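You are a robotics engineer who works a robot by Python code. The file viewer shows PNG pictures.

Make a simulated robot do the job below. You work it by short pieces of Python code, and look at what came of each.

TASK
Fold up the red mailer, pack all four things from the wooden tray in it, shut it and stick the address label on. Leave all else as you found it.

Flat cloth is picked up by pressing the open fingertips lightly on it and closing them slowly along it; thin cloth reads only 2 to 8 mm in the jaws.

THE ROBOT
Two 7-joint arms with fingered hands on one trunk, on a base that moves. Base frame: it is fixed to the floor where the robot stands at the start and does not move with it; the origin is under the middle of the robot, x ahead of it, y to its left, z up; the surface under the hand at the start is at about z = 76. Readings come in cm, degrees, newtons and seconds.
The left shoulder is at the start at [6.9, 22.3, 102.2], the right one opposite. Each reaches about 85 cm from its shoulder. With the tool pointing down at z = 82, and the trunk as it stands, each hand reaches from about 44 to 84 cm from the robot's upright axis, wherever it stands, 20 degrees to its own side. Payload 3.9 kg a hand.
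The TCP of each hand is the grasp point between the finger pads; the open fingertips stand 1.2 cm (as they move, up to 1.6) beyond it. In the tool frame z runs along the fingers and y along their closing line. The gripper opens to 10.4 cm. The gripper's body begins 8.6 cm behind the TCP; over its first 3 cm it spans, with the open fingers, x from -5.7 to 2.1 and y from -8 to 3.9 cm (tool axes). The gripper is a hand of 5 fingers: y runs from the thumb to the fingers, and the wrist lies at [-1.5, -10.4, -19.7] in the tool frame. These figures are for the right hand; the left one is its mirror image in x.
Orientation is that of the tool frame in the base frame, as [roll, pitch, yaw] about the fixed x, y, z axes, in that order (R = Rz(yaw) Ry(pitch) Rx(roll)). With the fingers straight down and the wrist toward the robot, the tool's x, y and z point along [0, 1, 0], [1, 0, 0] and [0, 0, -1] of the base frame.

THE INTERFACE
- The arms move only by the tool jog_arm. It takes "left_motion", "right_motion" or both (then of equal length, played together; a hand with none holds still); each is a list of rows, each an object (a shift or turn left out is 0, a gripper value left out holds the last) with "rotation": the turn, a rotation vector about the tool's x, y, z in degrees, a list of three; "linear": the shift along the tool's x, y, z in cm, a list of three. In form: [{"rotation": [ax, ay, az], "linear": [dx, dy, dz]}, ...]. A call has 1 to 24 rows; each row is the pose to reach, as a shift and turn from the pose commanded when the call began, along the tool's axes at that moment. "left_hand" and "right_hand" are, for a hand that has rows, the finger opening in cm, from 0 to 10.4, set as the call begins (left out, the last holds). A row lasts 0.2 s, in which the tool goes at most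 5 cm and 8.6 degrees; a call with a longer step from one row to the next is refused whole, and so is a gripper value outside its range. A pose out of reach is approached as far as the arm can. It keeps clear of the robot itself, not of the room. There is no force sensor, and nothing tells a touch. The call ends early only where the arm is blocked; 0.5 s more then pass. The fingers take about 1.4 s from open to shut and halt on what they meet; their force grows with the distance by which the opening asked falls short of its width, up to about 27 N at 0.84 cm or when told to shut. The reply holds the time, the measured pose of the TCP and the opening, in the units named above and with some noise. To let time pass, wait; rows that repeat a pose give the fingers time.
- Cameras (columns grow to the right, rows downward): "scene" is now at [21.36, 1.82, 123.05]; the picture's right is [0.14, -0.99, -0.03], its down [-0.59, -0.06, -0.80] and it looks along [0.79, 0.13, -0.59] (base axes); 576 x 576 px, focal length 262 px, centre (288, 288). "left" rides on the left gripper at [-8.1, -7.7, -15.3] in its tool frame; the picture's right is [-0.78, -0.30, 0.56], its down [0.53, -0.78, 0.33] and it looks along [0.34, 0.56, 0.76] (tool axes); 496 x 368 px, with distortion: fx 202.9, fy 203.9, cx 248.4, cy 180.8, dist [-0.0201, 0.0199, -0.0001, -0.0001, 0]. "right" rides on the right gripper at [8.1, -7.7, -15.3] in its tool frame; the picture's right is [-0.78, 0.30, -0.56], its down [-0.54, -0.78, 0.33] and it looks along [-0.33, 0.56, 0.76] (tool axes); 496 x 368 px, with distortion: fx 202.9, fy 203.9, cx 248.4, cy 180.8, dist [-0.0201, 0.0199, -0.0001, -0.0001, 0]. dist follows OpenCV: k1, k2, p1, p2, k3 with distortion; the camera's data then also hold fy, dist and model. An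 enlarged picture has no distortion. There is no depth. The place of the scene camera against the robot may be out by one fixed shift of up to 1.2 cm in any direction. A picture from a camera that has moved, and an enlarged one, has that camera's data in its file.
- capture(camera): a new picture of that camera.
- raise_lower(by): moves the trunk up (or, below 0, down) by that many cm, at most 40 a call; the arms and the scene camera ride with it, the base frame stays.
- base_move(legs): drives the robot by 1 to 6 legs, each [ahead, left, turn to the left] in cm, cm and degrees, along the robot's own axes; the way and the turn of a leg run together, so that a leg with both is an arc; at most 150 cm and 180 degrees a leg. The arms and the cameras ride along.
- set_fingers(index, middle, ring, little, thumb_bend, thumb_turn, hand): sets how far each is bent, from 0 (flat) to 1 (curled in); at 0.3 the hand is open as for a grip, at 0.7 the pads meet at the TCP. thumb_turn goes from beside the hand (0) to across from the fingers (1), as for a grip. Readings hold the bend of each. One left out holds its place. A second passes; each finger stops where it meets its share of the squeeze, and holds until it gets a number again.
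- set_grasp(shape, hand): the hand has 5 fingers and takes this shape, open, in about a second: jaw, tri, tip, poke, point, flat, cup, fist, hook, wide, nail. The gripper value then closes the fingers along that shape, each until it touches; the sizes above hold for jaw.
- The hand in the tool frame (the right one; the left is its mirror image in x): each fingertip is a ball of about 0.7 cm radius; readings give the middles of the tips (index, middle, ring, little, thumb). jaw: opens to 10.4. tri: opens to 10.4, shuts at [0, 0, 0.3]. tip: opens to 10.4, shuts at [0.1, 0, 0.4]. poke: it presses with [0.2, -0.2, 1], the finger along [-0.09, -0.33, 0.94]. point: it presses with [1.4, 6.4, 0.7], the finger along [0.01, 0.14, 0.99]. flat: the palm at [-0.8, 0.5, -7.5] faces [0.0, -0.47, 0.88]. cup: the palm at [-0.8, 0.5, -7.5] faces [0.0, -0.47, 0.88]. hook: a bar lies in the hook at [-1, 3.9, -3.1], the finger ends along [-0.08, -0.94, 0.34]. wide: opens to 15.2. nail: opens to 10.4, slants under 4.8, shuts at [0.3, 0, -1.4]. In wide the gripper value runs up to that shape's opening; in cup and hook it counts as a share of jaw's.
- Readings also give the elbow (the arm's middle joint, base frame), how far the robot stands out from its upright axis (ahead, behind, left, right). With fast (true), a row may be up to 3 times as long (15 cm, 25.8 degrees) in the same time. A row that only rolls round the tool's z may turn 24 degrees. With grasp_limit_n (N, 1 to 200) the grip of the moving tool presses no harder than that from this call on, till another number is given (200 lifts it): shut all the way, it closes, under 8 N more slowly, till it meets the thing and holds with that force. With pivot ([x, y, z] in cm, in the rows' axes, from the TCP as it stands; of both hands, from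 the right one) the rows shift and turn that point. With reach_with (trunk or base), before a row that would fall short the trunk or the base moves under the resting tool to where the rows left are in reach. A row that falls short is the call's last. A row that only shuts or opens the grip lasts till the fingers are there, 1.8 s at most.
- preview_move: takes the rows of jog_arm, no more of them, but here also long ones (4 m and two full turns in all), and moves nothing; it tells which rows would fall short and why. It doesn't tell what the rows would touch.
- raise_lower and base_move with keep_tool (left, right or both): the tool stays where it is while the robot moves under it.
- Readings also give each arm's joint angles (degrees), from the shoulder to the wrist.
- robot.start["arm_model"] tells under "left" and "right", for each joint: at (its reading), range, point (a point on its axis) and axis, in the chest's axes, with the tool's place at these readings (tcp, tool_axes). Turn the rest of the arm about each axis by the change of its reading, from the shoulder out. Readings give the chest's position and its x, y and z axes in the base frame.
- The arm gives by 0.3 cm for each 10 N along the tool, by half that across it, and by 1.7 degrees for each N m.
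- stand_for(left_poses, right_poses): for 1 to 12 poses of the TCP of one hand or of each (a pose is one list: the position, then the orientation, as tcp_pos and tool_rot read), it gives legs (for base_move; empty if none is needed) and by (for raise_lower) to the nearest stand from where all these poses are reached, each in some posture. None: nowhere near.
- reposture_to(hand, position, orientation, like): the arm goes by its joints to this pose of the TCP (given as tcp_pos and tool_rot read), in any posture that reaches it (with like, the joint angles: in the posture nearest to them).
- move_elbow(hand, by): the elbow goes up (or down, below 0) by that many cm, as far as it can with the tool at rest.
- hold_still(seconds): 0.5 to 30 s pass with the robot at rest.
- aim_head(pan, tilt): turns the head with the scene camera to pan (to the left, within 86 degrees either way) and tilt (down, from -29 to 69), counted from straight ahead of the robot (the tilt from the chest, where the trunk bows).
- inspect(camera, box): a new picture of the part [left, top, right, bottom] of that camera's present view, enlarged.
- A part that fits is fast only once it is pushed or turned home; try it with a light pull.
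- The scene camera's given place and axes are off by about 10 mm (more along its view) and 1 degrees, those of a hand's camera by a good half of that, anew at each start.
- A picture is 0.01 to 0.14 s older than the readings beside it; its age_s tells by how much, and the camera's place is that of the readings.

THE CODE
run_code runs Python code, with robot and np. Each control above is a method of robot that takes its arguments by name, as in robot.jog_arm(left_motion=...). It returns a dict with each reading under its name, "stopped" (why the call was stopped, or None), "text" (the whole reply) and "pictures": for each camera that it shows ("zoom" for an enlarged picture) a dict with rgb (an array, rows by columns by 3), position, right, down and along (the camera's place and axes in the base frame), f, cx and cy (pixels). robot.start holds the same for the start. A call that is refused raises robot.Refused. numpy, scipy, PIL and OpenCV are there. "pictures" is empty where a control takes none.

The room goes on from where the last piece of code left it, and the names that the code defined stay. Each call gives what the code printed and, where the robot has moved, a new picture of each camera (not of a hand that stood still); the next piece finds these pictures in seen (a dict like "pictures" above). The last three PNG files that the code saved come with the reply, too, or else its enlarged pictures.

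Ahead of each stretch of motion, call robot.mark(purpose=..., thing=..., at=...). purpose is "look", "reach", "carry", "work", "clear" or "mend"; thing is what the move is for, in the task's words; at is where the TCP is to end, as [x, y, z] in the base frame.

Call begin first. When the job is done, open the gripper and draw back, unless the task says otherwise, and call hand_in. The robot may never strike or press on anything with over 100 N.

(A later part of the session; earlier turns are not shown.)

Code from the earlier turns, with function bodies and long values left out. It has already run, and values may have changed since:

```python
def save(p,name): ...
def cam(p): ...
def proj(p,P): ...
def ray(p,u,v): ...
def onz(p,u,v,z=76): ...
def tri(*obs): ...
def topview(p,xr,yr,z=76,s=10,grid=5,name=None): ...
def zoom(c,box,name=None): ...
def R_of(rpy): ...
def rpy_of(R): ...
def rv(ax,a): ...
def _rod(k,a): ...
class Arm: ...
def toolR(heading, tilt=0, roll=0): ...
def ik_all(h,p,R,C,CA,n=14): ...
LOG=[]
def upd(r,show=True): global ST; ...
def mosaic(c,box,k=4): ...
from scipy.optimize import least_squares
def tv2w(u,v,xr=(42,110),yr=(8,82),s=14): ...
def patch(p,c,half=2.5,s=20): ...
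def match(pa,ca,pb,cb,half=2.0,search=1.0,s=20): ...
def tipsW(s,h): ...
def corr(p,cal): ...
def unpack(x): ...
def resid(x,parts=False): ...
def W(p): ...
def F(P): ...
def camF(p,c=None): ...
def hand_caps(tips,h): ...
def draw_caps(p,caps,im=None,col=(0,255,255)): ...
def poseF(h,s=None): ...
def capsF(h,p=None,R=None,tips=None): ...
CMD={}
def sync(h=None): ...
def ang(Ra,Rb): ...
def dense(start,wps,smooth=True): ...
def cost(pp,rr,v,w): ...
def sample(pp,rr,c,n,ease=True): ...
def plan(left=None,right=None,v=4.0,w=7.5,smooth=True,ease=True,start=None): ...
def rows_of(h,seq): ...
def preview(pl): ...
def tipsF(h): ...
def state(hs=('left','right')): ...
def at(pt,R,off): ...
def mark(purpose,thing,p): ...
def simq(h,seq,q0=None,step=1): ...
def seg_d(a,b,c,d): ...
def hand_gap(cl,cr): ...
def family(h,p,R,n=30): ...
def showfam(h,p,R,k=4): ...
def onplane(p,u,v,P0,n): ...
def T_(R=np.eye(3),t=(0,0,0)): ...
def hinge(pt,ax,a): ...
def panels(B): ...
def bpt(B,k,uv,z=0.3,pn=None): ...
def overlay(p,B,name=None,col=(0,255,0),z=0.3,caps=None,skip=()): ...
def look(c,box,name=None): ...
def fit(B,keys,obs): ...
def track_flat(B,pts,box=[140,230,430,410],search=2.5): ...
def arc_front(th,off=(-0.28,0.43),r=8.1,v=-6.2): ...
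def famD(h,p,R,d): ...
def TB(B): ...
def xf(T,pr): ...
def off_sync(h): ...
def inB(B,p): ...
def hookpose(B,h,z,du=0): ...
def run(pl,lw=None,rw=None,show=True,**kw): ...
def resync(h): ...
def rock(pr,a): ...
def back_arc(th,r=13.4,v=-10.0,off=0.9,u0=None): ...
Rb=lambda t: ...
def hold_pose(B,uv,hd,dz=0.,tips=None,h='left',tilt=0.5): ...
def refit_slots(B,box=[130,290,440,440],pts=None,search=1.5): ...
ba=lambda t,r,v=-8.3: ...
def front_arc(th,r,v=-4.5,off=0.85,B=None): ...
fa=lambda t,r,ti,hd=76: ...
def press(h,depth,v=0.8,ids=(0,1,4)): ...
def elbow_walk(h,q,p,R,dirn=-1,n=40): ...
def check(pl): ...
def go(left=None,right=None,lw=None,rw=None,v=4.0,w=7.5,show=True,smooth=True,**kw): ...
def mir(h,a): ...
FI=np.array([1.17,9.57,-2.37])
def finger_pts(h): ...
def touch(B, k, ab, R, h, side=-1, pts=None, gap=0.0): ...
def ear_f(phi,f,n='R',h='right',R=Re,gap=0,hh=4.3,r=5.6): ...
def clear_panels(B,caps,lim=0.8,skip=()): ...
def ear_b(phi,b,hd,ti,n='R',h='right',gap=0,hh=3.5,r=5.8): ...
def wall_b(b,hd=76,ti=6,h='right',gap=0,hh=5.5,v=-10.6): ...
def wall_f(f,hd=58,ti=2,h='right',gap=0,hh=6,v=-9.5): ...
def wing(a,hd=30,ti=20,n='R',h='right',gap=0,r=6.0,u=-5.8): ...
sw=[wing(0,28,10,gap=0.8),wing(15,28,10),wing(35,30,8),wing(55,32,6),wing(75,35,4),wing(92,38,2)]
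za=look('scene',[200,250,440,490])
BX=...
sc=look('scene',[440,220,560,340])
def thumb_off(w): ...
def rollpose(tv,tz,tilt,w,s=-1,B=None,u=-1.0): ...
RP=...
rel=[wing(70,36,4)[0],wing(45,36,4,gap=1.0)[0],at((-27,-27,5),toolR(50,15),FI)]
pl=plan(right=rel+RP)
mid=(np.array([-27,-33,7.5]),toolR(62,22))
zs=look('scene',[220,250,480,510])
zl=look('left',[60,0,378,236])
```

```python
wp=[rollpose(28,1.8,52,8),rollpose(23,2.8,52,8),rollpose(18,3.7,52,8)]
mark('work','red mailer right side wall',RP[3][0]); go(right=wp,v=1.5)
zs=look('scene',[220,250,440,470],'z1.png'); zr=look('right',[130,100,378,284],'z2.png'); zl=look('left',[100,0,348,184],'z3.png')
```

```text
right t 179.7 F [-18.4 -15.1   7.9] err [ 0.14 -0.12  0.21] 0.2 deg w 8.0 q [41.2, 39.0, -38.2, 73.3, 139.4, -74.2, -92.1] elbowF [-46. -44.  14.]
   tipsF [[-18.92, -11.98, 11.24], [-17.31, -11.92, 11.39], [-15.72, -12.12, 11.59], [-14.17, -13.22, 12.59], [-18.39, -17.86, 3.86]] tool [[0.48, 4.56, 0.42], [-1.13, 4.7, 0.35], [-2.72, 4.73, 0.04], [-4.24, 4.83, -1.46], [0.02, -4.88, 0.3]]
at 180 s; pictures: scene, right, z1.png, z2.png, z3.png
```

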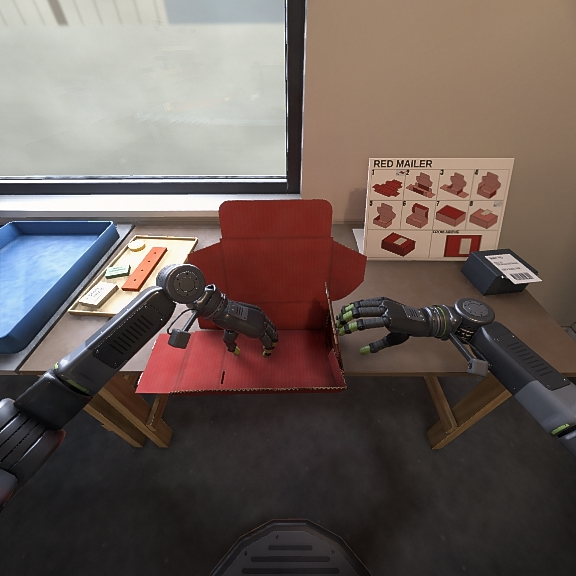

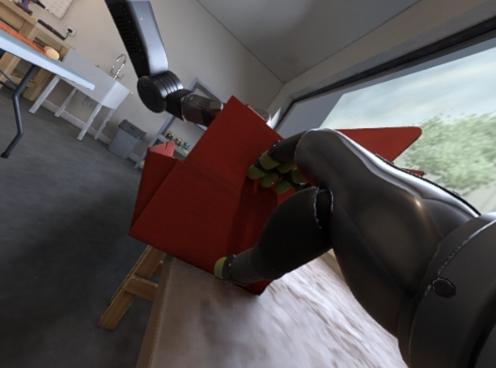

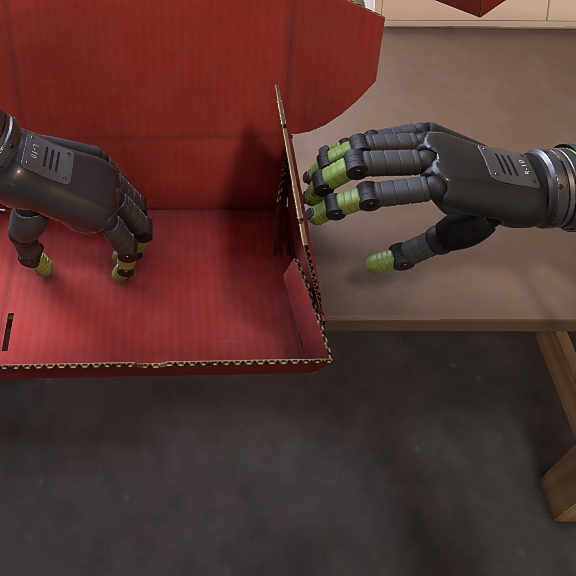

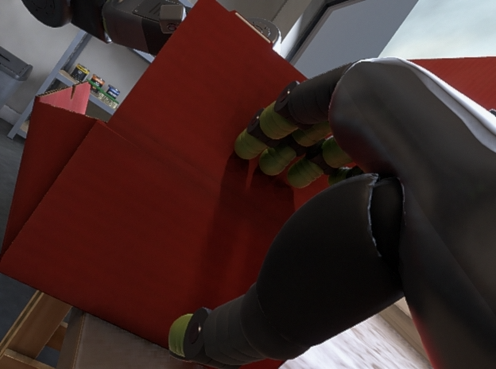

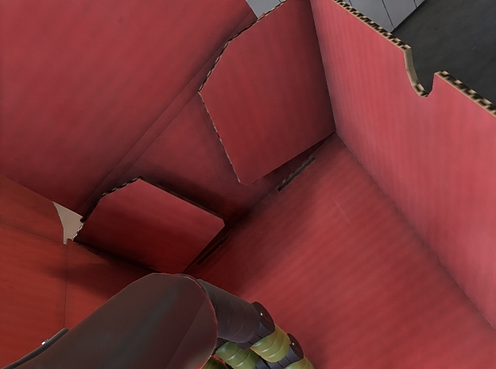

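```python
def fitR(zs,far,near,obs2=(),keys=('oR','gR')):
    pass
Bn=fit(dict(BX,oR=94,sR=2,iR=2,efR=95,ebR=95),['oR','iR','efR','ebR','f','b'],[(zs,'iR',(7.3,-29.15,0.15),(278,86)),(zs,'iR',(-7.3,-29.15,0.15),(309,250)),(zs,'oR',(-8,-20.65,0.15),(323,329)),(zl,'efR',(-14.2,-19.65,0.15),(200,92)),(zl,'efR',(-8.6,-19.65,0.15),(239,181)),(zl,'ebR',(14.2,-19.65,0.15),(141,179)),(zl,'ebR',(8.6,-19.65,0.15),(222,219)),(zl,'f',(-15,0,0.15),(422,92)),(zr,'iR',(-7.3,-29.15,0.15),(203,-4)),(zr,'oR',(-8,-20.65,0.15),(98,120))])
wp=[rollpose(17.6,6.9,52,8),rollpose(15.0,6.4,52,8),rollpose(13.7,5.4,50,8)]
go(right=wp,v=1.0)
zs=look('scene',[220,250,440,470],'z1.png'); zr=look('right',[130,100,378,284],'z2.png'); zl=look('left',[100,0,348,184],'z3.png')
```

```text
fit {'oR': 93.88, 'iR': 9.52, 'efR': 98.97, 'ebR': 104.48, 'f': 70.36, 'b': 76.01} res [0.05 0.27 0.51 0.07 0.06 0.04 0.04 0.19 0.13 0.13]
right t 182.3 F [-18.27 -10.57   9.38] err [ 0.35 -0.03  0.09] 0.4 deg w 8.07 q [43.3, 37.4, -41.1, 79.8, 135.9, -66.7, -87.0] elbowF [-45. -43.  14.]
   tipsF [[-18.84, -7.21, 12.73], [-17.29, -7.13, 12.78], [-15.61, -7.45, 12.98], [-14.08, -8.52, 14.03], [-18.23, -13.48, 5.45]] tool [[0.51, 4.74, 0.41], [-1.04, 4.81, 0.43], [-2.72, 4.73, 0.04], [-4.24, 4.83, -1.46], [0.02, -4.88, 0.3]]
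at 182 s; pictures: scene, right, z1.png, z2.png, z3.png
```

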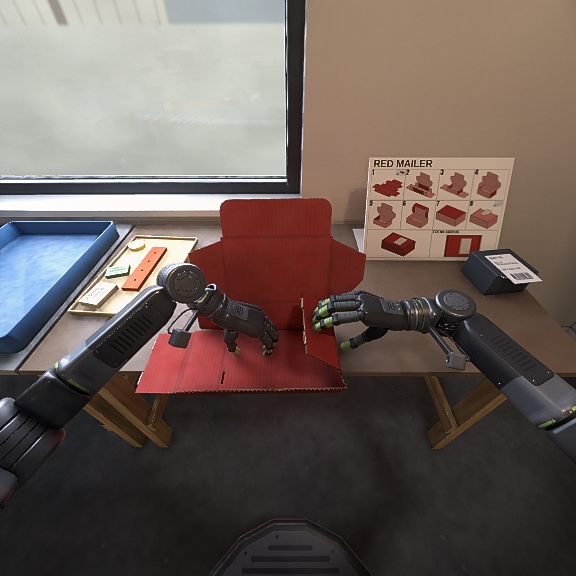

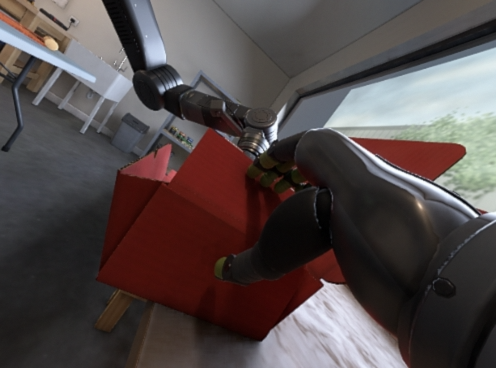

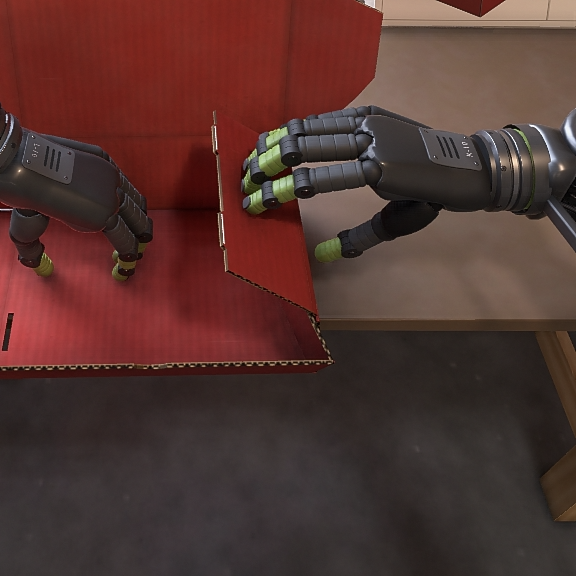

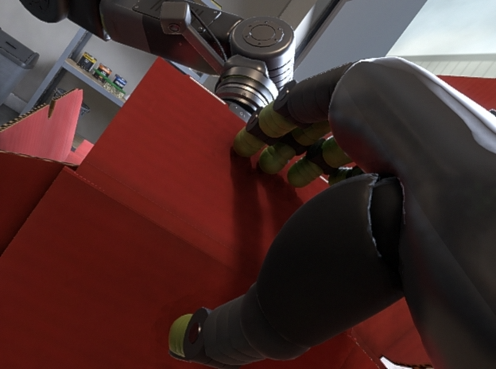

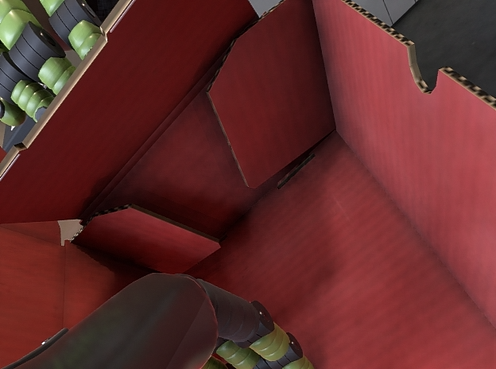

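```python
def fitg(B,keys,obs,n='R'):
    # like fit, with the two top creases tied together as g
    def mk(x):
        b=dict(B); b.update(zip(keys,[float(a) for a in x]))
        if 'g' in b: b['s'+n]=b['i'+n]=b['g']/2
        return b
    def f(x):
        b=mk(x); pn=panels(b); r=[]
        for p,k,uv,px in obs:
            u,d=proj(p,bpt(b,k,uv[:2],uv[2] if len(uv)>2 else 0.3,pn)); r+=list((u-np.array(px))/p['f']*d)
        return np.r_[r,[(a-B.get(k,0))*1e-3 for k,a in zip(keys,x)]]
    s=least_squares(f,[B.get(k,0.) for k in keys]); b=mk(s.x.round(2))
    print('fit',{k:b[k] for k in keys},'res',np.abs(s.fun[:2*len(obs)]).reshape(-1,2).max(1).round(2)); b.pop('g',None); return b
Bn=fitg(dict(Bn,g=45),['oR','g','efR','ebR','f','b'],[(zs,'iR',(7.3,-29.15,0.15),(214,111)),(zs,'iR',(-7.3,-29.15,0.15),(228,271)),(zs,'oR',(-8,-20.65,0.15),(318,329)),(zl,'efR',(-14.2,-19.65,0.15),(207,92)),(zl,'efR',(-8.6,-19.65,0.15),(248,186)),(zl,'ebR',(14.2,-19.65,0.15),(132,205)),(zl,'ebR',(8.6,-19.65,0.15),(219,241)),(zl,'f',(-15,0,0.15),(425,90)),(zr,'iR',(-7.3,-29.15,0.0),(160,57)),(zr,'oR',(-8,-20.65,0.0),(66,166))])
overlay(zl,Bn,'z1.png'); overlay(zr,Bn,'z2.png')
for k,a in (('efR',(-14.2,-19.65)),('efR',(-15.4,-17.3)),('ebR',(14.2,-19.65)),('ebR',(15.4,-17.3)),('oR',(0,-20.65)),('iR',(0,-21.4)),('iR',(0,-29.15))): print(k,bpt(Bn,k,a,0.15).round(2))
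```

```text
fit {'oR': 97.6, 'g': 43.55, 'efR': 108.3, 'ebR': 120.29, 'f': 70.23, 'b': 74.1} res [0.12 0.06 0.49 0.04 0.02 0.   0.01 0.11 0.14 0.2 ]
efR [-21.08  -9.62   8.41]
efR [-23.58 -10.4    8.78]
ebR [-14.14  -8.08   7.91]
ebR [-11.84  -9.23   8.51]
oR [-17.6  -11.22   8.08]
iR [-17.61 -10.85   8.73]
iR [-17.72  -4.82  13.59]
at 182 s; pictures: z1.png, z2.png
```

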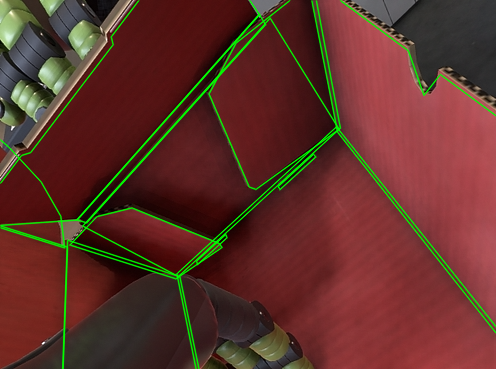

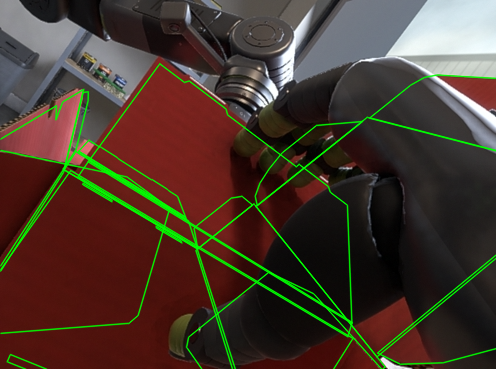

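```python
go(right=[rollpose(13.5,4.8,38,8)],v=1.0,w=4,show=False)
go(right=[rollpose(13.5,4.6,24,7)],rw=7,v=1.0,w=4); state(['left'])
zs=look('scene',[220,250,440,470],'z1.png'); zr=look('right',[130,100,378,284],'z2.png'); zl=look('left',[100,0,348,184],'z3.png')
```

```text
right t 185.2 F [-18.44  -9.45   8.27] err [ 0.2  -0.07  1.61] 2.5 deg w 7.04 q [56.5, 40.6, -55.2, 88.4, 116.0, -60.2, -66.3] elbowF [-42. -45.  20.]
   tipsF [[-19.12, -5.47, 9.85], [-17.41, -5.16, 10.07], [-15.74, -5.68, 10.21], [-14.23, -6.04, 11.39], [-18.39, -13.32, 6.02]] tool [[0.62, 4.28, 0.35], [-1.09, 4.63, 0.3], [-2.76, 4.2, -0.05], [-4.28, 4.38, -1.26], [0.02, -4.46, 0.29]]
left t 185.2 F [-16.84   6.52   1.47] err [ 0.07 -0.24  0.95] 0.5 deg w 4.97 q [52.5, 27.1, -46.0, 84.2, 78.6, -79.4, -52.0] elbowF [-40.  34.  16.]
   tipsF [[-17.36, 3.33, 1.13], [-15.69, 3.33, 1.16], [-14.11, 3.24, 1.44], [-12.48, 3.11, 2.67], [-16.82, 9.82, 1.19]] tool [[-0.56, 3.18, 0.34], [1.11, 3.2, 0.32], [2.7, 3.31, 0.06], [4.34, 3.46, -1.16], [0.05, -3.3, 0.27]]
at 185 s; pictures: scene, right, z1.png, z2.png, z3.png
```

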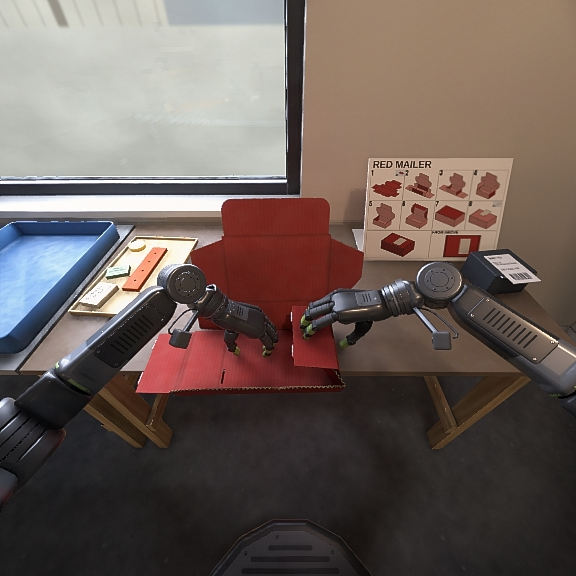

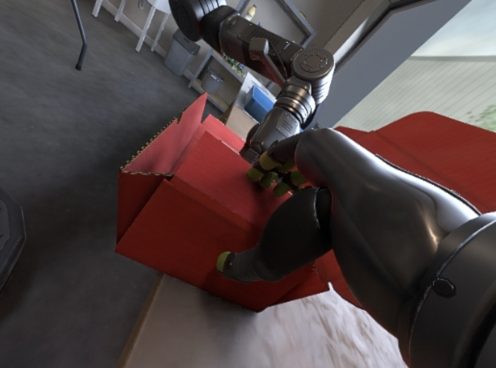

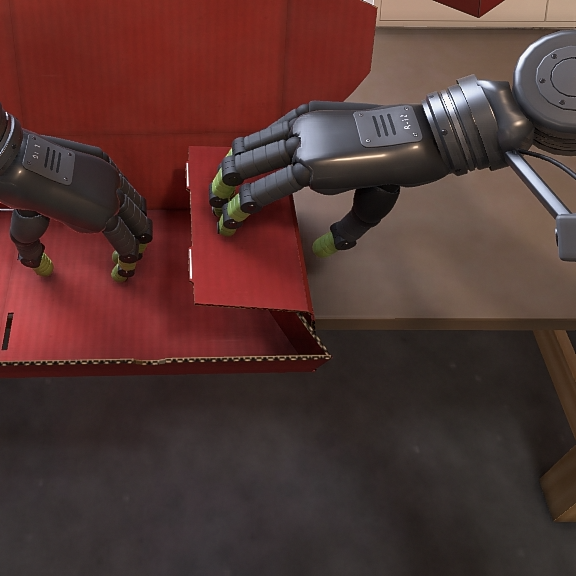

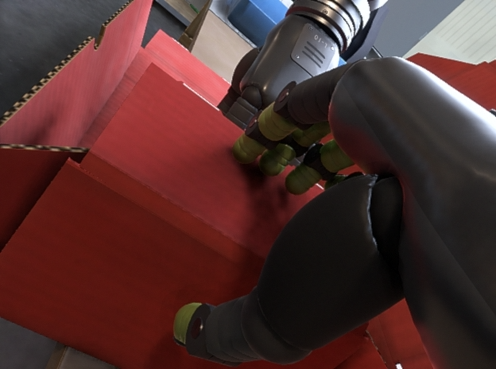

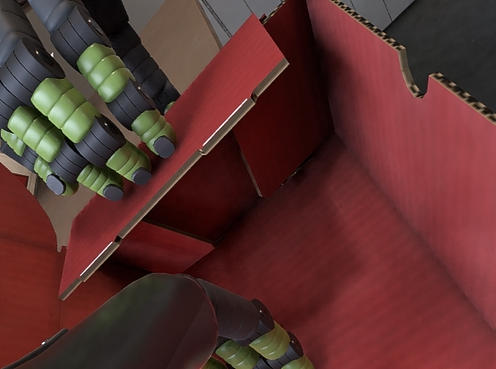

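```python
p,R=CMD['right']; mark('mend','red mailer right side wall',p+[0,0,1.7])
go(right=[(p+[0,0,1.7],R)],v=0.9)
zs=look('scene',[220,250,440,470],'z1.png'); zr=look('right',[90,100,338,284],'z2.png'); zl=look('left',[150,0,398,184],'z3.png')
```

```text
right t 186.1 F [-18.39  -9.01   8.89] err [0.25 0.37 0.53] 0.8 deg w 6.61 q [58.0, 40.7, -55.8, 89.9, 114.2, -60.4, -63.0] elbowF [-41. -45.  20.]
   tipsF [[-19.08, -5.05, 10.18], [-17.18, -5.19, 10.06], [-15.68, -5.18, 10.69], [-14.17, -5.5, 11.88], [-18.36, -12.8, 6.88]] tool [[0.64, 4.15, 0.47], [-1.26, 3.95, 0.52], [-2.76, 4.2, -0.05], [-4.28, 4.38, -1.26], [0.03, -4.28, 0.25]]
at 186 s; pictures: scene, right, z1.png, z2.png, z3.png
```

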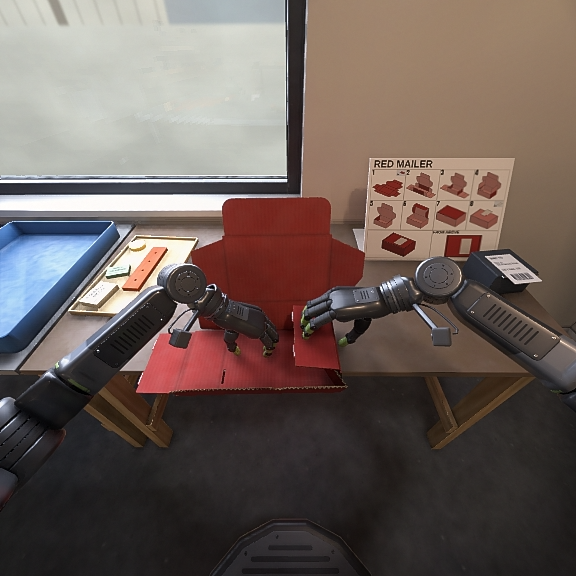

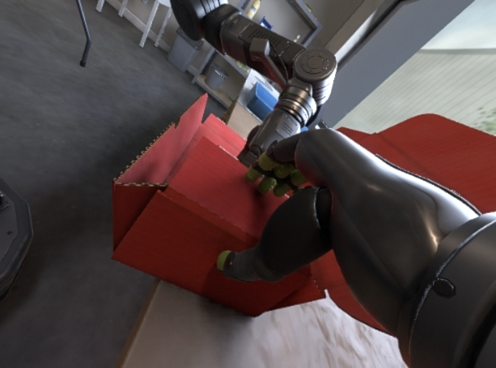

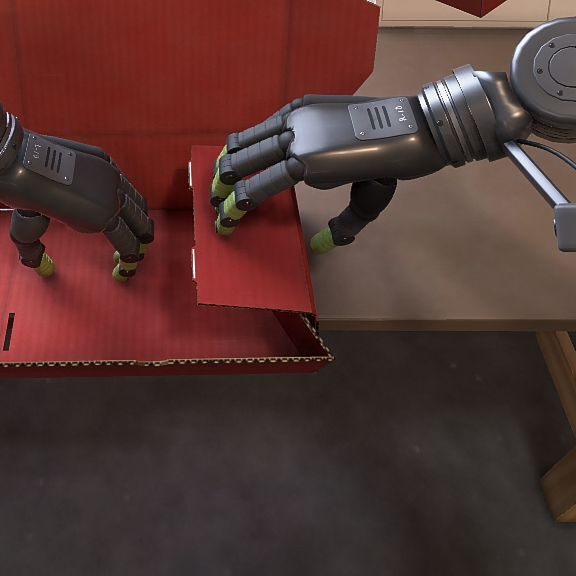

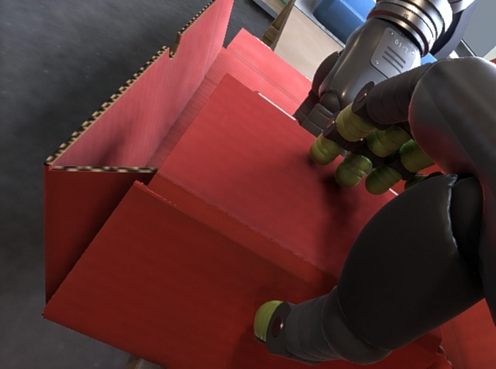

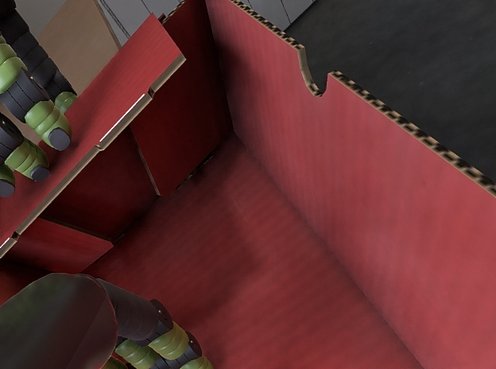

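```python
obs=[(zs,'iR',(7.3,-29.15,0.0),(192,145)),(zs,'iR',(-7.3,-29.15,0.0),(198,303)),(zs,'f',(-16.05,-12.25,0.15),(333,358)),(zs,'f',(-15.1,0,0.15),(148,362)),(zs,'base',(-4.2,11.9),(8,332)),(zs,'wR',(22.6,-18.6),(374,74)),(zs,'b',(15.95,0),(150,140)),
(zl,'efR',(-8.6,-19.65,0.15),(158,194)),(zl,'ebR',(8.6,-19.65,0.15),(112,243)),(zl,'f',(-15,0,0.15),(319,93)),(zl,'iR',(-7.3,-29.15,0.15),(184,58)),(zl,'base',(-7.8,-12.1),(234,134)),
(zr,'iR',(-7.3,-29.15,0.0),(226,73)),(zr,'oR',(-8,-20.65,0.0),(137,182)),(zr,'oR',(-8,-12.65,0.0),(44,316)),(zr,'f',(-16.05,-12.25,0.15),(47,166))]
Bn=fitg(dict(Bn,g=80),['u','v','yaw','oR','g','efR','ebR','f','b'],obs)
overlay(zl,Bn,'z1.png'); overlay(zr,Bn,'z2.png'); overlay(zs,Bn,'z3.png')
for k,a in (('efR',(-14.2,-19.65)),('efR',(-15.4,-17.3)),('ebR',(14.2,-19.65)),('ebR',(15.4,-17.3)),('oR',(0,-20.65)),('iR',(0,-21.4)),('iR',(0,-29.15))): print(k,bpt(Bn,k,a,0.15).round(2))
```

```text
fit {'u': -17.99, 'v': 0.34, 'yaw': 1.52, 'oR': 98.38, 'g': 74.23, 'efR': 116.47, 'ebR': 121.5, 'f': 71.71, 'b': 71.04} res [0.07 0.09 0.09 0.29 0.08 0.21 0.4  0.05 0.13 0.14 0.16 0.12 0.25 0.13
 0.07 0.33]
efR [-21.37  -8.7    8.16]
efR [-23.72  -9.81   8.64]
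ebR [-13.76  -7.93   8.11]
ebR [-11.44  -9.1    8.59]
oR [-17.69 -11.14   8.06]
iR [-17.7  -10.61   8.59]
iR [-17.9   -2.92   9.59]
at 186 s; pictures: z1.png, z2.png, z3.png
```

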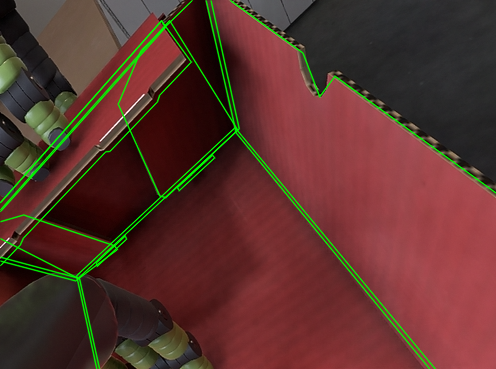

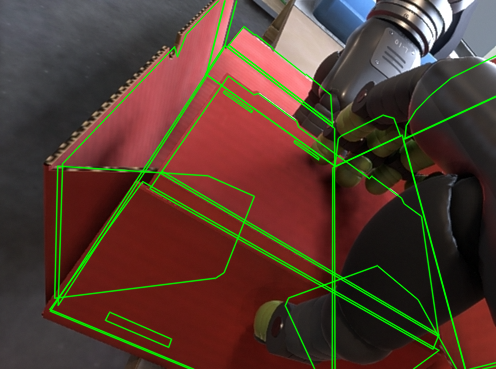

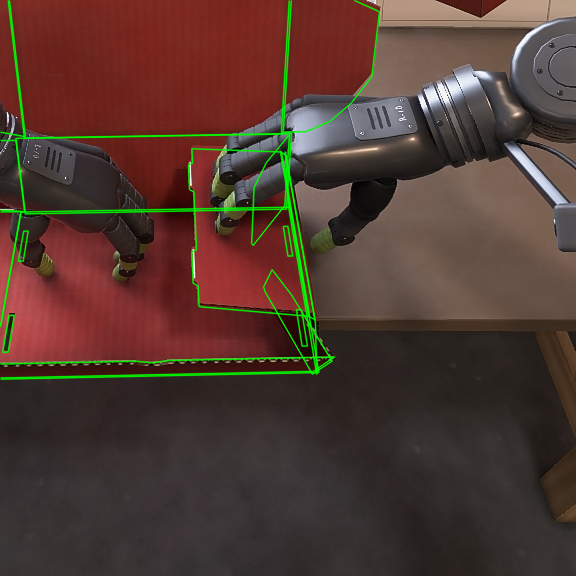

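```python
BX=dict(Bn)
mark('mend','red mailer right side wall',rollpose(13.75,6.2,31,7)[0])
go(right=[rollpose(13.4,6.6,28,7),rollpose(13.9,6.2,31,7)],v=0.6,w=3)
zs=look('scene',[220,250,440,470],'z1.png'); zr=look('right',[90,100,338,284],'z2.png'); zl=look('left',[150,0,398,184],'z3.png')
```

```text
right t 187.3 F [-18.48 -10.21   8.87] err [ 0.23 -0.12  0.16] 0.6 deg w 6.67 q [53.5, 41.2, -51.4, 87.8, 120.4, -61.7, -70.4] elbowF [-42. -45.  19.]
   tipsF [[-19.19, -6.49, 10.7], [-17.46, -6.53, 10.55], [-15.81, -6.58, 11.08], [-14.28, -7.02, 12.23], [-18.43, -13.75, 6.45]] tool [[0.63, 4.15, 0.34], [-1.1, 4.0, 0.44], [-2.76, 4.2, -0.05], [-4.28, 4.38, -1.26], [0.03, -4.28, 0.25]]
at 187 s; pictures: scene, right, z1.png, z2.png, z3.png
```

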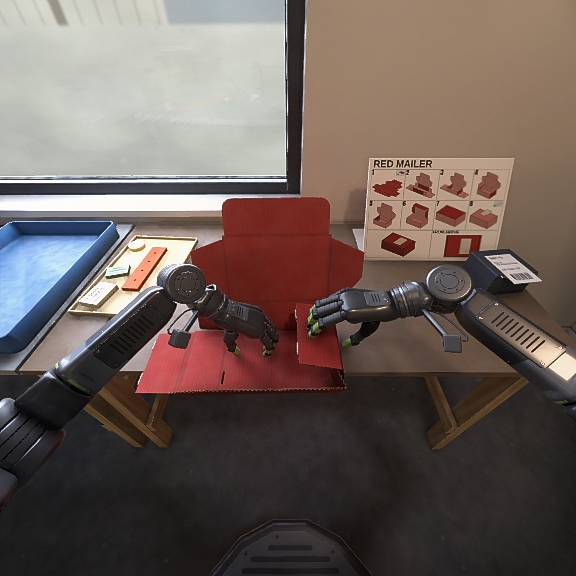

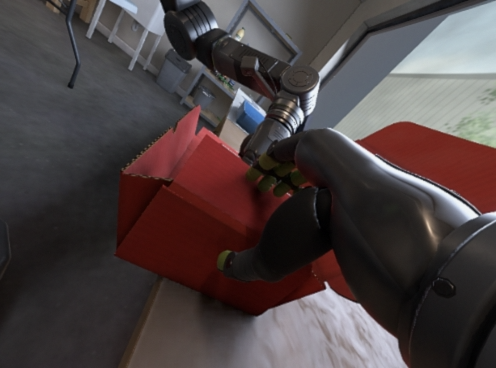

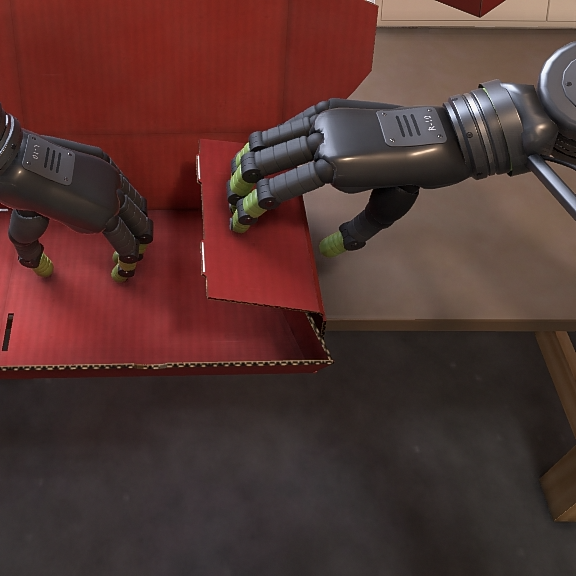

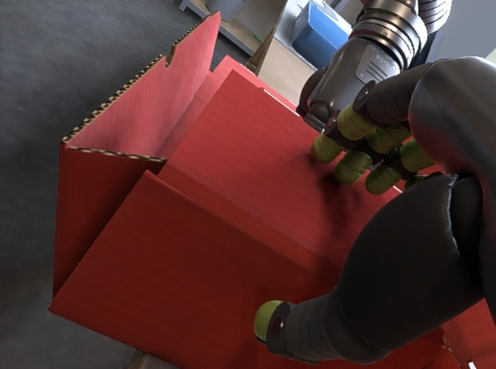

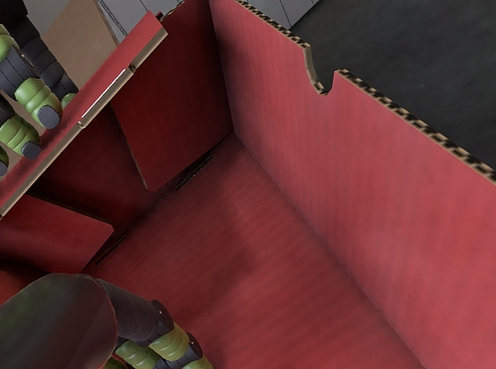

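```python
obs=[(zs,'iR',(7.3,-29.15,0.0),(200,139)),(zs,'iR',(-7.3,-29.15,0.0),(207,297)),(zs,'f',(-16.05,-12.25,0.15),(331,361)),(zs,'f',(-15.1,0,0.15),(146,364)),(zs,'base',(-4.2,11.9),(8,332)),(zs,'wR',(22.6,-18.6),(372,72)),
(zl,'efR',(-8.6,-19.65,0.15),(146,189)),(zl,'ebR',(8.6,-19.65,0.15),(113,226)),(zl,'f',(-15,0,0.15),(323,91)),(zl,'iR',(-7.3,-29.15,0.15),(165,32)),(zl,'base',(-7.8,-12.1),(234,133)),
(zr,'iR',(-7.3,-29.15,0.0),(232,69)),(zr,'oR',(-8,-20.65,0.0),(147,170)),(zr,'oR',(-8,-12.65,0.0),(49,310)),(zr,'f',(-16.05,-12.25,0.15),(62,143))]
Bn=fitg(dict(Bn,g=72),['u','v','yaw','oR','g','efR','ebR','f','b'],obs); BX=Bn
for k,a in (('efR',(-15.4,-17.3)),('ebR',(15.4,-17.3)),('oR',(0,-20.65)),('iR',(0,-21.4)),('iR',(0,-29.15))): print(k,bpt(Bn,k,a,0.15).round(2))
```

```text
fit {'u': -17.91, 'v': 0.22, 'yaw': 1.0, 'oR': 94.99, 'g': 72.73, 'efR': 108.22, 'ebR': 112.92, 'f': 70.5, 'b': 69.0} res [0.07 0.1  0.2  0.37 0.05 0.12 0.15 0.12 0.09 0.2  0.18 0.3  0.16 0.16
 0.43]
efR [-23.64 -10.55   8.77]
ebR [-11.45  -9.95   8.77]
oR [-17.7  -11.73   8.12]
iR [-17.71 -11.24   8.68]
iR [-17.84  -3.67  10.33]
at 187 s; pictures: none, as the robot has not moved
```

```python
def lid_hook(b,dz=0,back=0):
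    t=np.radians(b); top=inB(BX,[7.95+30.95*np.cos(t),6.0,0.15+30.95*np.sin(t)])
    return at(top+[1.6+back,0,-1.6+dz],toolR(-18,12),[1.1,4.3,0.4])
p,R=CMD['left']
Lw=[(p+[-0.5,0.5,6],R),(np.array([-14,11,24.]),toolR(-50,8)),lid_hook(69,dz=4.2,back=-1),lid_hook(69,dz=3.5,back=1.0),lid_hook(69,back=0.9)]
plL=plan(left=Lw); preview({'left':plL['left']+[lid_hook(b) for b in (75,82,88,94)]})
for o in simq('left',plL['left']+[lid_hook(94)],step=4): print(o[0].round(0),round(o[1],2),o[2].round(0))
for p,R in plL['left'][::2]+[plL['left'][-1]]: print(p.round(0),clear_panels(BX,capsF('left',p,R)))
def rtip(u,v,z,hd,tilt,w,roll=0):
    return at(inB(BX,[u,v,z]),toolR(hd,tilt,roll),[0.6,w/2+0.68,0.35])
print(np.linalg.inv(TB(BX))@np.r_[tipsF('right')[0],1])
Rw=[rtip(-1.2,-6.3,10.7,80,10,10.4),rtip(-1.0,-6.0,10.7,55,0,10.4),rtip(-1.0,-5.8,10.7,25,0,10.4),rtip(-1.1,-5.8,10.7,12,2,10.4),rtip(-1.1,-5.8,10.7,12,18,10.4)]
plR=plan(right=Rw); preview(plR)
for o in simq('right',plR['right'],step=4): print(o[0].round(0),round(o[1],2),o[2].round(0))
JAW=[[0.6,5.85,0.3],[-1.1,5.9,0.4],[-2.8,6,0],[-4.3,5.7,-1.9],[0,-5.9,0.2]]
for p,R in Rw: print((p+R@JAW[4]).round(1),clear_panels(BX,capsF('right',p,R,JAW)),round(hand_gap(capsF('left',*lid_hook(94)),capsF('right',p,R,JAW)),1))
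```

```text
19 rows; every row is in reach
left fingertips at the last pose, as now bent (base frame): [[54.1, 51.5, 105.1], [54.8, 53.1, 105.1], [55.5, 54.5, 105.5], [56.1, 56.0, 106.8], [48.6, 54.7, 103.9]]
[ 53.  28. -45.  86.  80. -81. -51.] 0.0 [-40.  34.  16.]
[ 60.  35. -37. 100.  79. -83. -23.] 0.01 [-40.  38.  20.]
[ 70.  34. -35. 102.  67. -86.   6.] 0.01 [-37.  37.  25.]
[ 83.  19. -43.  81.  45. -84.  24.] 0.0 [-32.  30.  30.]
[ 75.  28. -41. 115.  46. -99.  41.] 0.0 [-35.  34.  26.]
[-17.   7.   3.] {}
[-17.   8.  10.] {}
[-16.   9.  16.] {}
[-15.  11.  22.] {}
[-12.  10.  26.] {}
[-8.  8. 30.] {}
[-2.  7. 31.] {}
[-1.  7. 27.] {'t': (0.3, 6)}
[-1.  7. 27.] {'t': (0.3, 6)}
[-1.40166597 -6.68435099 10.70099645  1.        ]
17 rows; every row is in reach
right fingertips at the last pose, as now bent (base frame): [[44.7, 41.7, 86.4], [44.7, 39.9, 86.3], [45.0, 38.4, 86.8], [44.8, 36.9, 88.1], [36.7, 40.3, 83.9]]
[ 55.  43. -53.  90. 117. -60. -66.] 0.0 [-43. -46.  19.]
[ 69.  48. -66. 106.  90. -56. -22.] 0.01 [-41. -48.  25.]
[ 73.  45. -71. 120.  61. -66.  27.] 0.0 [-40. -47.  26.]
[ 71.  36. -73. 128.  40. -88.  66.] 0.0 [-37. -42.  24.]
[ 64.  36. -82. 135.   9. -90.  78.] 0.01 [-39. -42.  20.]
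[ 64.  36. -82. 135.   9. -90.  78.] 0.01 [-39. -42.  20.]
[-20.4 -17.7   8.8] {'iR': (-0.1, 9)} 17.6
[-25.1 -15.8  10.8] {'iR': (-0.1, 6)} 16.3
[-29.2 -11.1  10.8] {'iR': (-0.1, 6)} 12.2
[-30.3  -8.6  10.4] {'iR': (-0.1, 6)} 11.7
[-29.8  -8.5   7.2] {'f': (0.5, 17), 'iR': (-0.1, 6)} 16.5
at 187 s; pictures: scene
```

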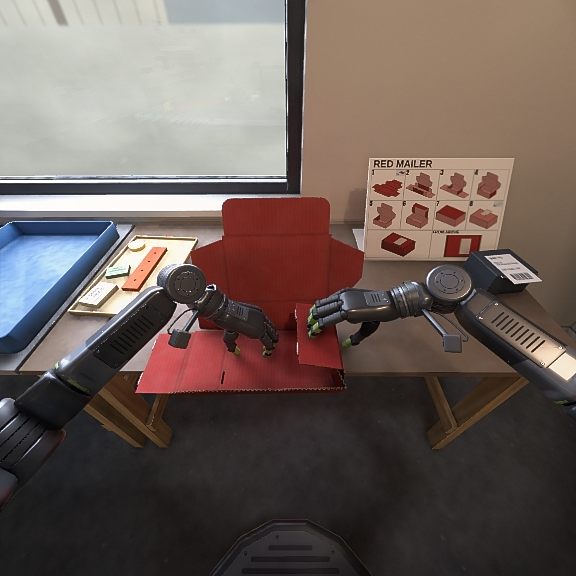

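```python
print(min(hand_gap(capsF('left'),capsF('right',p,R,JAW)) for p,R in plR['right']))
mark('mend','red mailer front wall',Rw[-1][0]); go(right=Rw,rw=10.4,v=2.5,w=7)
zs=look('scene',[200,250,440,490]); overlay(zs,BX,'z1.png'); zl=look('left',[150,0,398,184]); overlay(zl,BX,'z2.png');
```

```text
7.331150922433136
right t 191.4 F [-24.16  -7.27   9.5 ] err [0.2  0.1  0.28] 0.4 deg w 10.14 q [64.2, 35.6, -81.8, 135.0, 9.6, -90.7, 78.4] elbowF [-38. -42.  21.]
   tipsF [[-18.91, -5.57, 10.92], [-18.3, -7.18, 10.98], [-18.09, -8.82, 11.33], [-18.7, -10.5, 13.02], [-29.55, -8.43, 7.41]] tool [[0.6, 5.65, 0.37], [-1.1, 5.93, 0.4], [-2.75, 5.92, 0.03], [-4.27, 5.56, -1.87], [-0.04, -5.89, 0.25]]
at 191 s; pictures: scene, right, z1.png, z2.png
```

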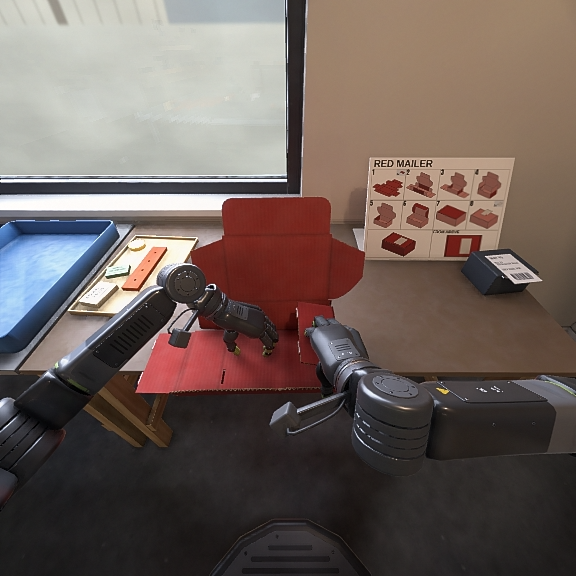

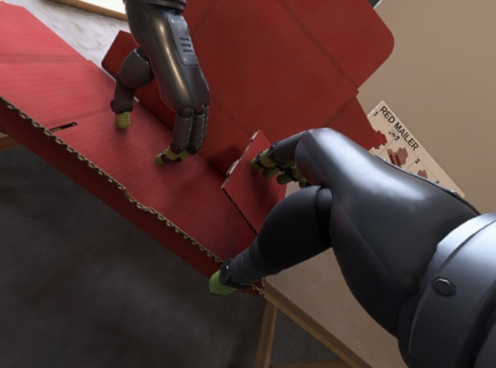

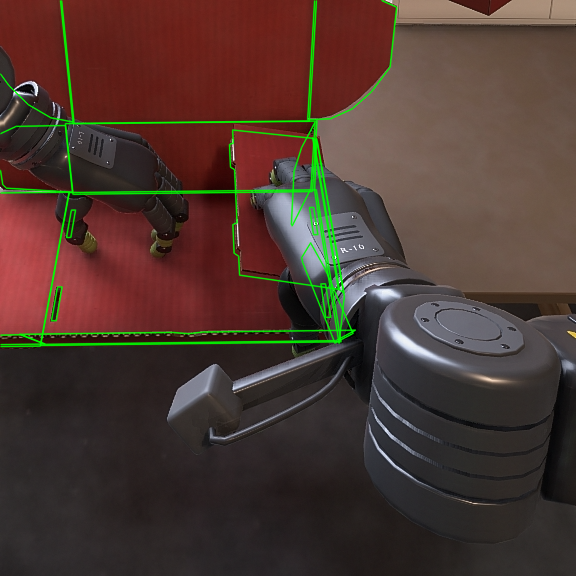

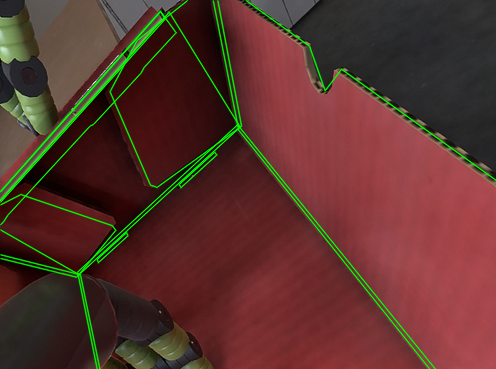

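```python
tg=rtip(-1.2,-5.8,10.55,12,24,7.3)
mark('work','red mailer front wall',tg[0]); go(right=[tg],rw=7.3,v=0.5,w=1.5)
zl=look('left',[150,0,398,184]); overlay(zl,dict(BX,f=89,efR=95),'z2.png')
mark('reach','red mailer lid',Lw[-1][0]); go(left=Lw,lw=7,v=3.5); state(['right'])
zs=look('scene',[170,130,440,400]); overlay(zs,dict(BX,f=89),'z1.png');
```

```text
right t 193.4 F [-22.73  -7.05   9.98] err [ 0.16 -0.01  0.87] 1.0 deg w 3.5 q [62.7, 35.9, -83.4, 133.9, 0.7, -88.2, 79.5] elbowF [-39. -42.  20.]
   tipsF [[-20.34, -6.05, 10.66], [-20.18, -7.64, 10.73], [-20.36, -9.38, 10.69], [-20.5, -10.96, 11.95], [-24.26, -7.24, 9.15]] tool [[0.51, 2.6, 0.44], [-1.08, 2.48, 0.31], [-2.75, 2.0, 0.13], [-4.27, 2.12, -1.21], [0.11, -1.74, 0.11]]
left t 197.1 F [-0.71  6.47 26.76] err [ 0.19 -0.36 -0.19] 0.4 deg w 7.17 q [78.8, 19.1, -43.6, 81.6, 42.2, -81.1, 23.1] elbowF [-32.  30.  27.]
   tipsF [[3.04, 4.58, 27.29], [3.58, 6.17, 27.26], [4.07, 7.71, 27.5], [4.26, 9.24, 28.79], [-4.62, 7.74, 25.6]] tool [[-0.61, 4.17, 0.33], [1.07, 4.18, 0.37], [2.69, 4.2, 0.13], [4.2, 4.17, -1.19], [-0.03, -4.26, 0.28]]
right t 197.1 F [-22.56  -6.95  10.02] err [0.33 0.09 0.91] 0.7 deg w 3.61 q [62.9, 35.9, -83.2, 134.0, 1.3, -88.3, 79.4] elbowF [-39. -42.  20.]
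   tipsF [[-20.25, -6.02, 10.68], [-20.01, -7.53, 10.75], [-20.3, -9.26, 10.71], [-20.37, -10.81, 12.01], [-24.32, -7.19, 9.1]] tool [[0.45, 2.51, 0.41], [-1.08, 2.48, 0.31], [-2.71, 1.89, 0.08], [-4.22, 2.09, -1.26], [0.11, -1.99, 0.1]]
at 197 s; pictures: scene, right, left, z2.png, z1.png
```

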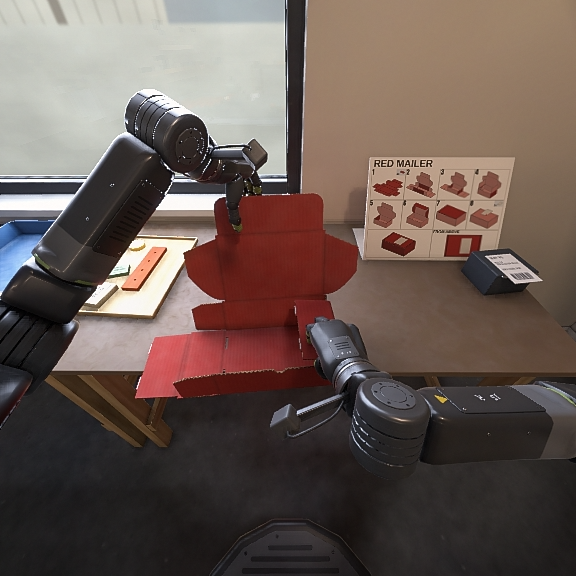

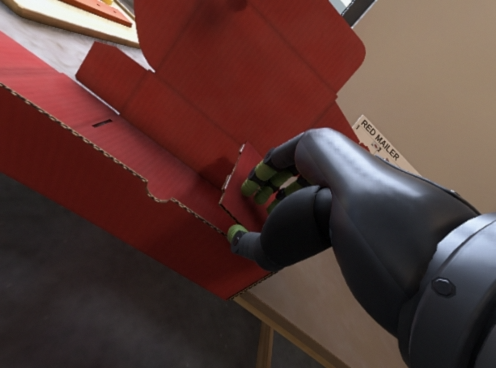

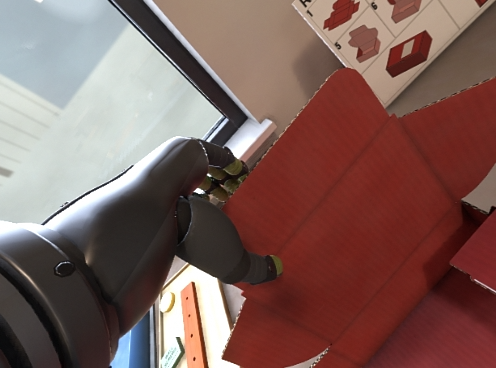

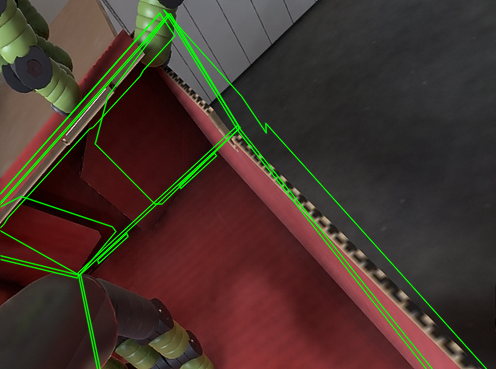

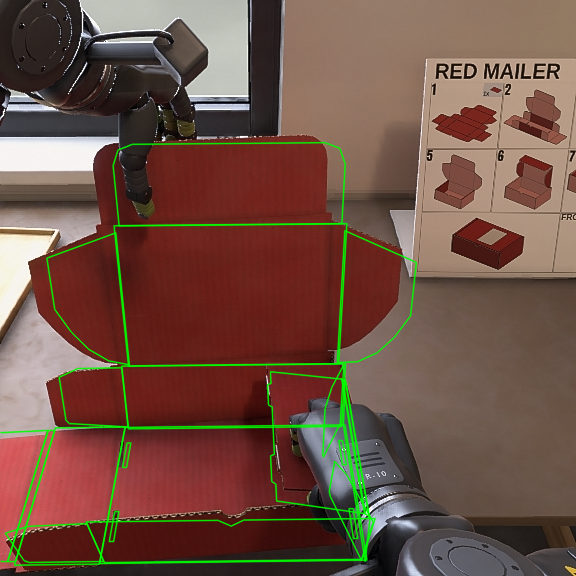

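```python
zr=look('right',[160,130,325,300],'z2.png'); zs=look('scene',[160,270,360,470],'z1.png'); zl=look('left',[330,150,496,368],'z3.png'); print(LOG[-2][-600:])
```

```text
[0.55, 0.57, 0.6, 0.61, 0.59, 1.0]
right_fingertips: [[0.51, 2.6, 0.44], [-1.08, 2.48, 0.31], [-2.75, 2.0, 0.13], [-4.27, 2.12, -1.21], [0.11, -1.74, 0.11]]
right_joint angles: [62.7, 35.9, -83.4, 133.9, 0.7, -88.2, 79.5]
right_elbow: [22.01, 7.91, 96.03]
right joints allow a turn about the tool's z of: [60.0, -80.0]
trunk travel left (down, up): [-22.9, 16.3]
robot x, y, heading: [-0.7, 50.81, -6.4]
stands out: [56.2, 40.4, 44.0, 46.5]
chest position: [-0.95, 50.42, 111.34]
chest axes: [[0.9897, -0.1077, -0.0949], [0.1082, 0.9941, 0.0008], [0.0942, -0.011, 0.9955]]
head pan, tilt: [0.1, 38.1]
at 197 s; pictures: z2.png, z1.png, z3.png
```

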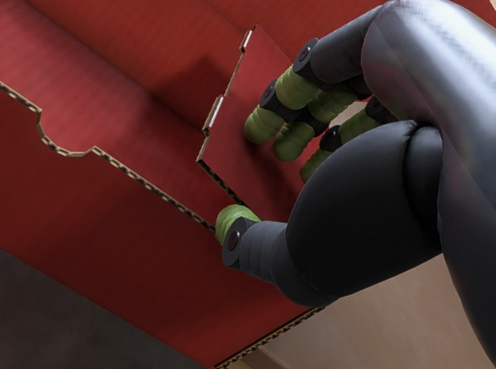

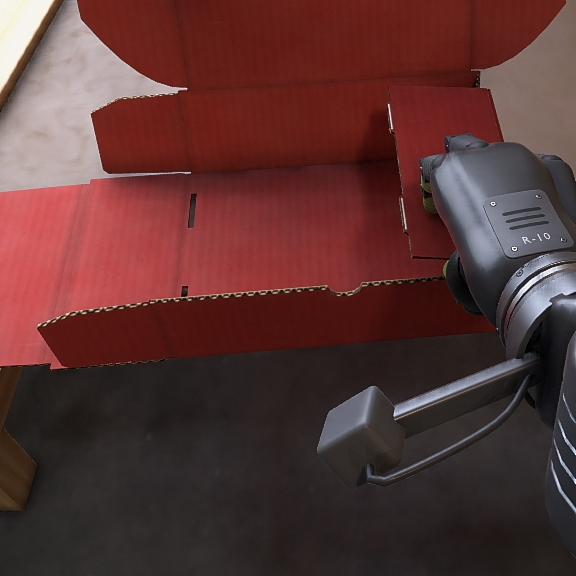

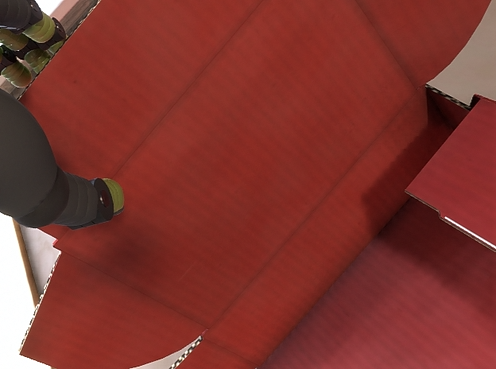

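```python
obs=[(zs,'base',(4.2,11.9),(191,210)),(zs,'oL',(8,20.65),(91,179)),(zs,'oL',(-8,20.65),(50,368)),(zs,'efL',(-14.2,19.65,0.15),(38,327)),(zs,'f',(-15.1,0,0.15),(345,294)),(zs,'iR',(7.3,-29.15,0),(390,86)),(zs,'iR',(-7.3,-29.15,0),(412,258)),(zs,'ebL',(14.2,19.65,0.15),(92,114)),(zs,'b',(15.95,11.5),(186,89)),(zs,'b',(15.95,-12.25,0.15),(479,71)),
(zr,'iR',(-7.3,-29.15,0.15),(198,160)),(zr,'iR',(7.3,-29.15,0.15),(257,25)),(zr,'f',(-15.1,0,0.15),(60,151)),(zr,'f',(-7.95,-12.25,0.0),(215,368)),
(zl,'iR',(7.3,-29.15,0),(407,191)),(zl,'b',(15.95,-12.25,0.15),(427,86)),(zl,'b',(15.95,11.5),(205,335)),(zl,'l',(31.3,11.5),(55,245)),(zl,'wL',(28.1,18.6),(21,354))]
Bn=fitg(dict(BX,g=72,f=90,yaw=5,u=-17.3,pitch=0,z=0),['u','v','yaw','pitch','z','oR','g','f','b','l'],obs)
overlay(zl,Bn,'z1.png'); overlay(zr,Bn,'z2.png'); overlay(zs,Bn,'z3.png')
for k,a in (('f',(-16.05,-7.2)),('ebR',(15.4,-17.3)),('oR',(0,-20.65)),('iR',(0,-21.4)),('iR',(0,-29.15)),('t',(38.9,6))): print(k,bpt(Bn,k,a,0.15).round(2))
```

```text
fit {'u': -17.06, 'v': 0.55, 'yaw': 5.37, 'pitch': -0.97, 'z': 0.19, 'oR': 91.08, 'g': 80.21, 'f': 89.68, 'b': 72.68, 'l': -3.59} res [0.07 0.11 0.04 0.06 0.06 0.14 0.05 0.3  0.25 0.07 0.12 0.06 0.18 0.14
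 0.12 0.2  0.44 0.07 0.06]
f [-24.48  -7.38   8.3 ]
ebR [-10.54  -9.17   8.93]
oR [-16.03 -11.91   8.34]
iR [-16.08 -11.42   8.9 ]
iR [-16.82  -3.79  10.08]
t [ 0.32  8.21 29.73]
at 197 s; pictures: z1.png, z2.png, z3.png
```

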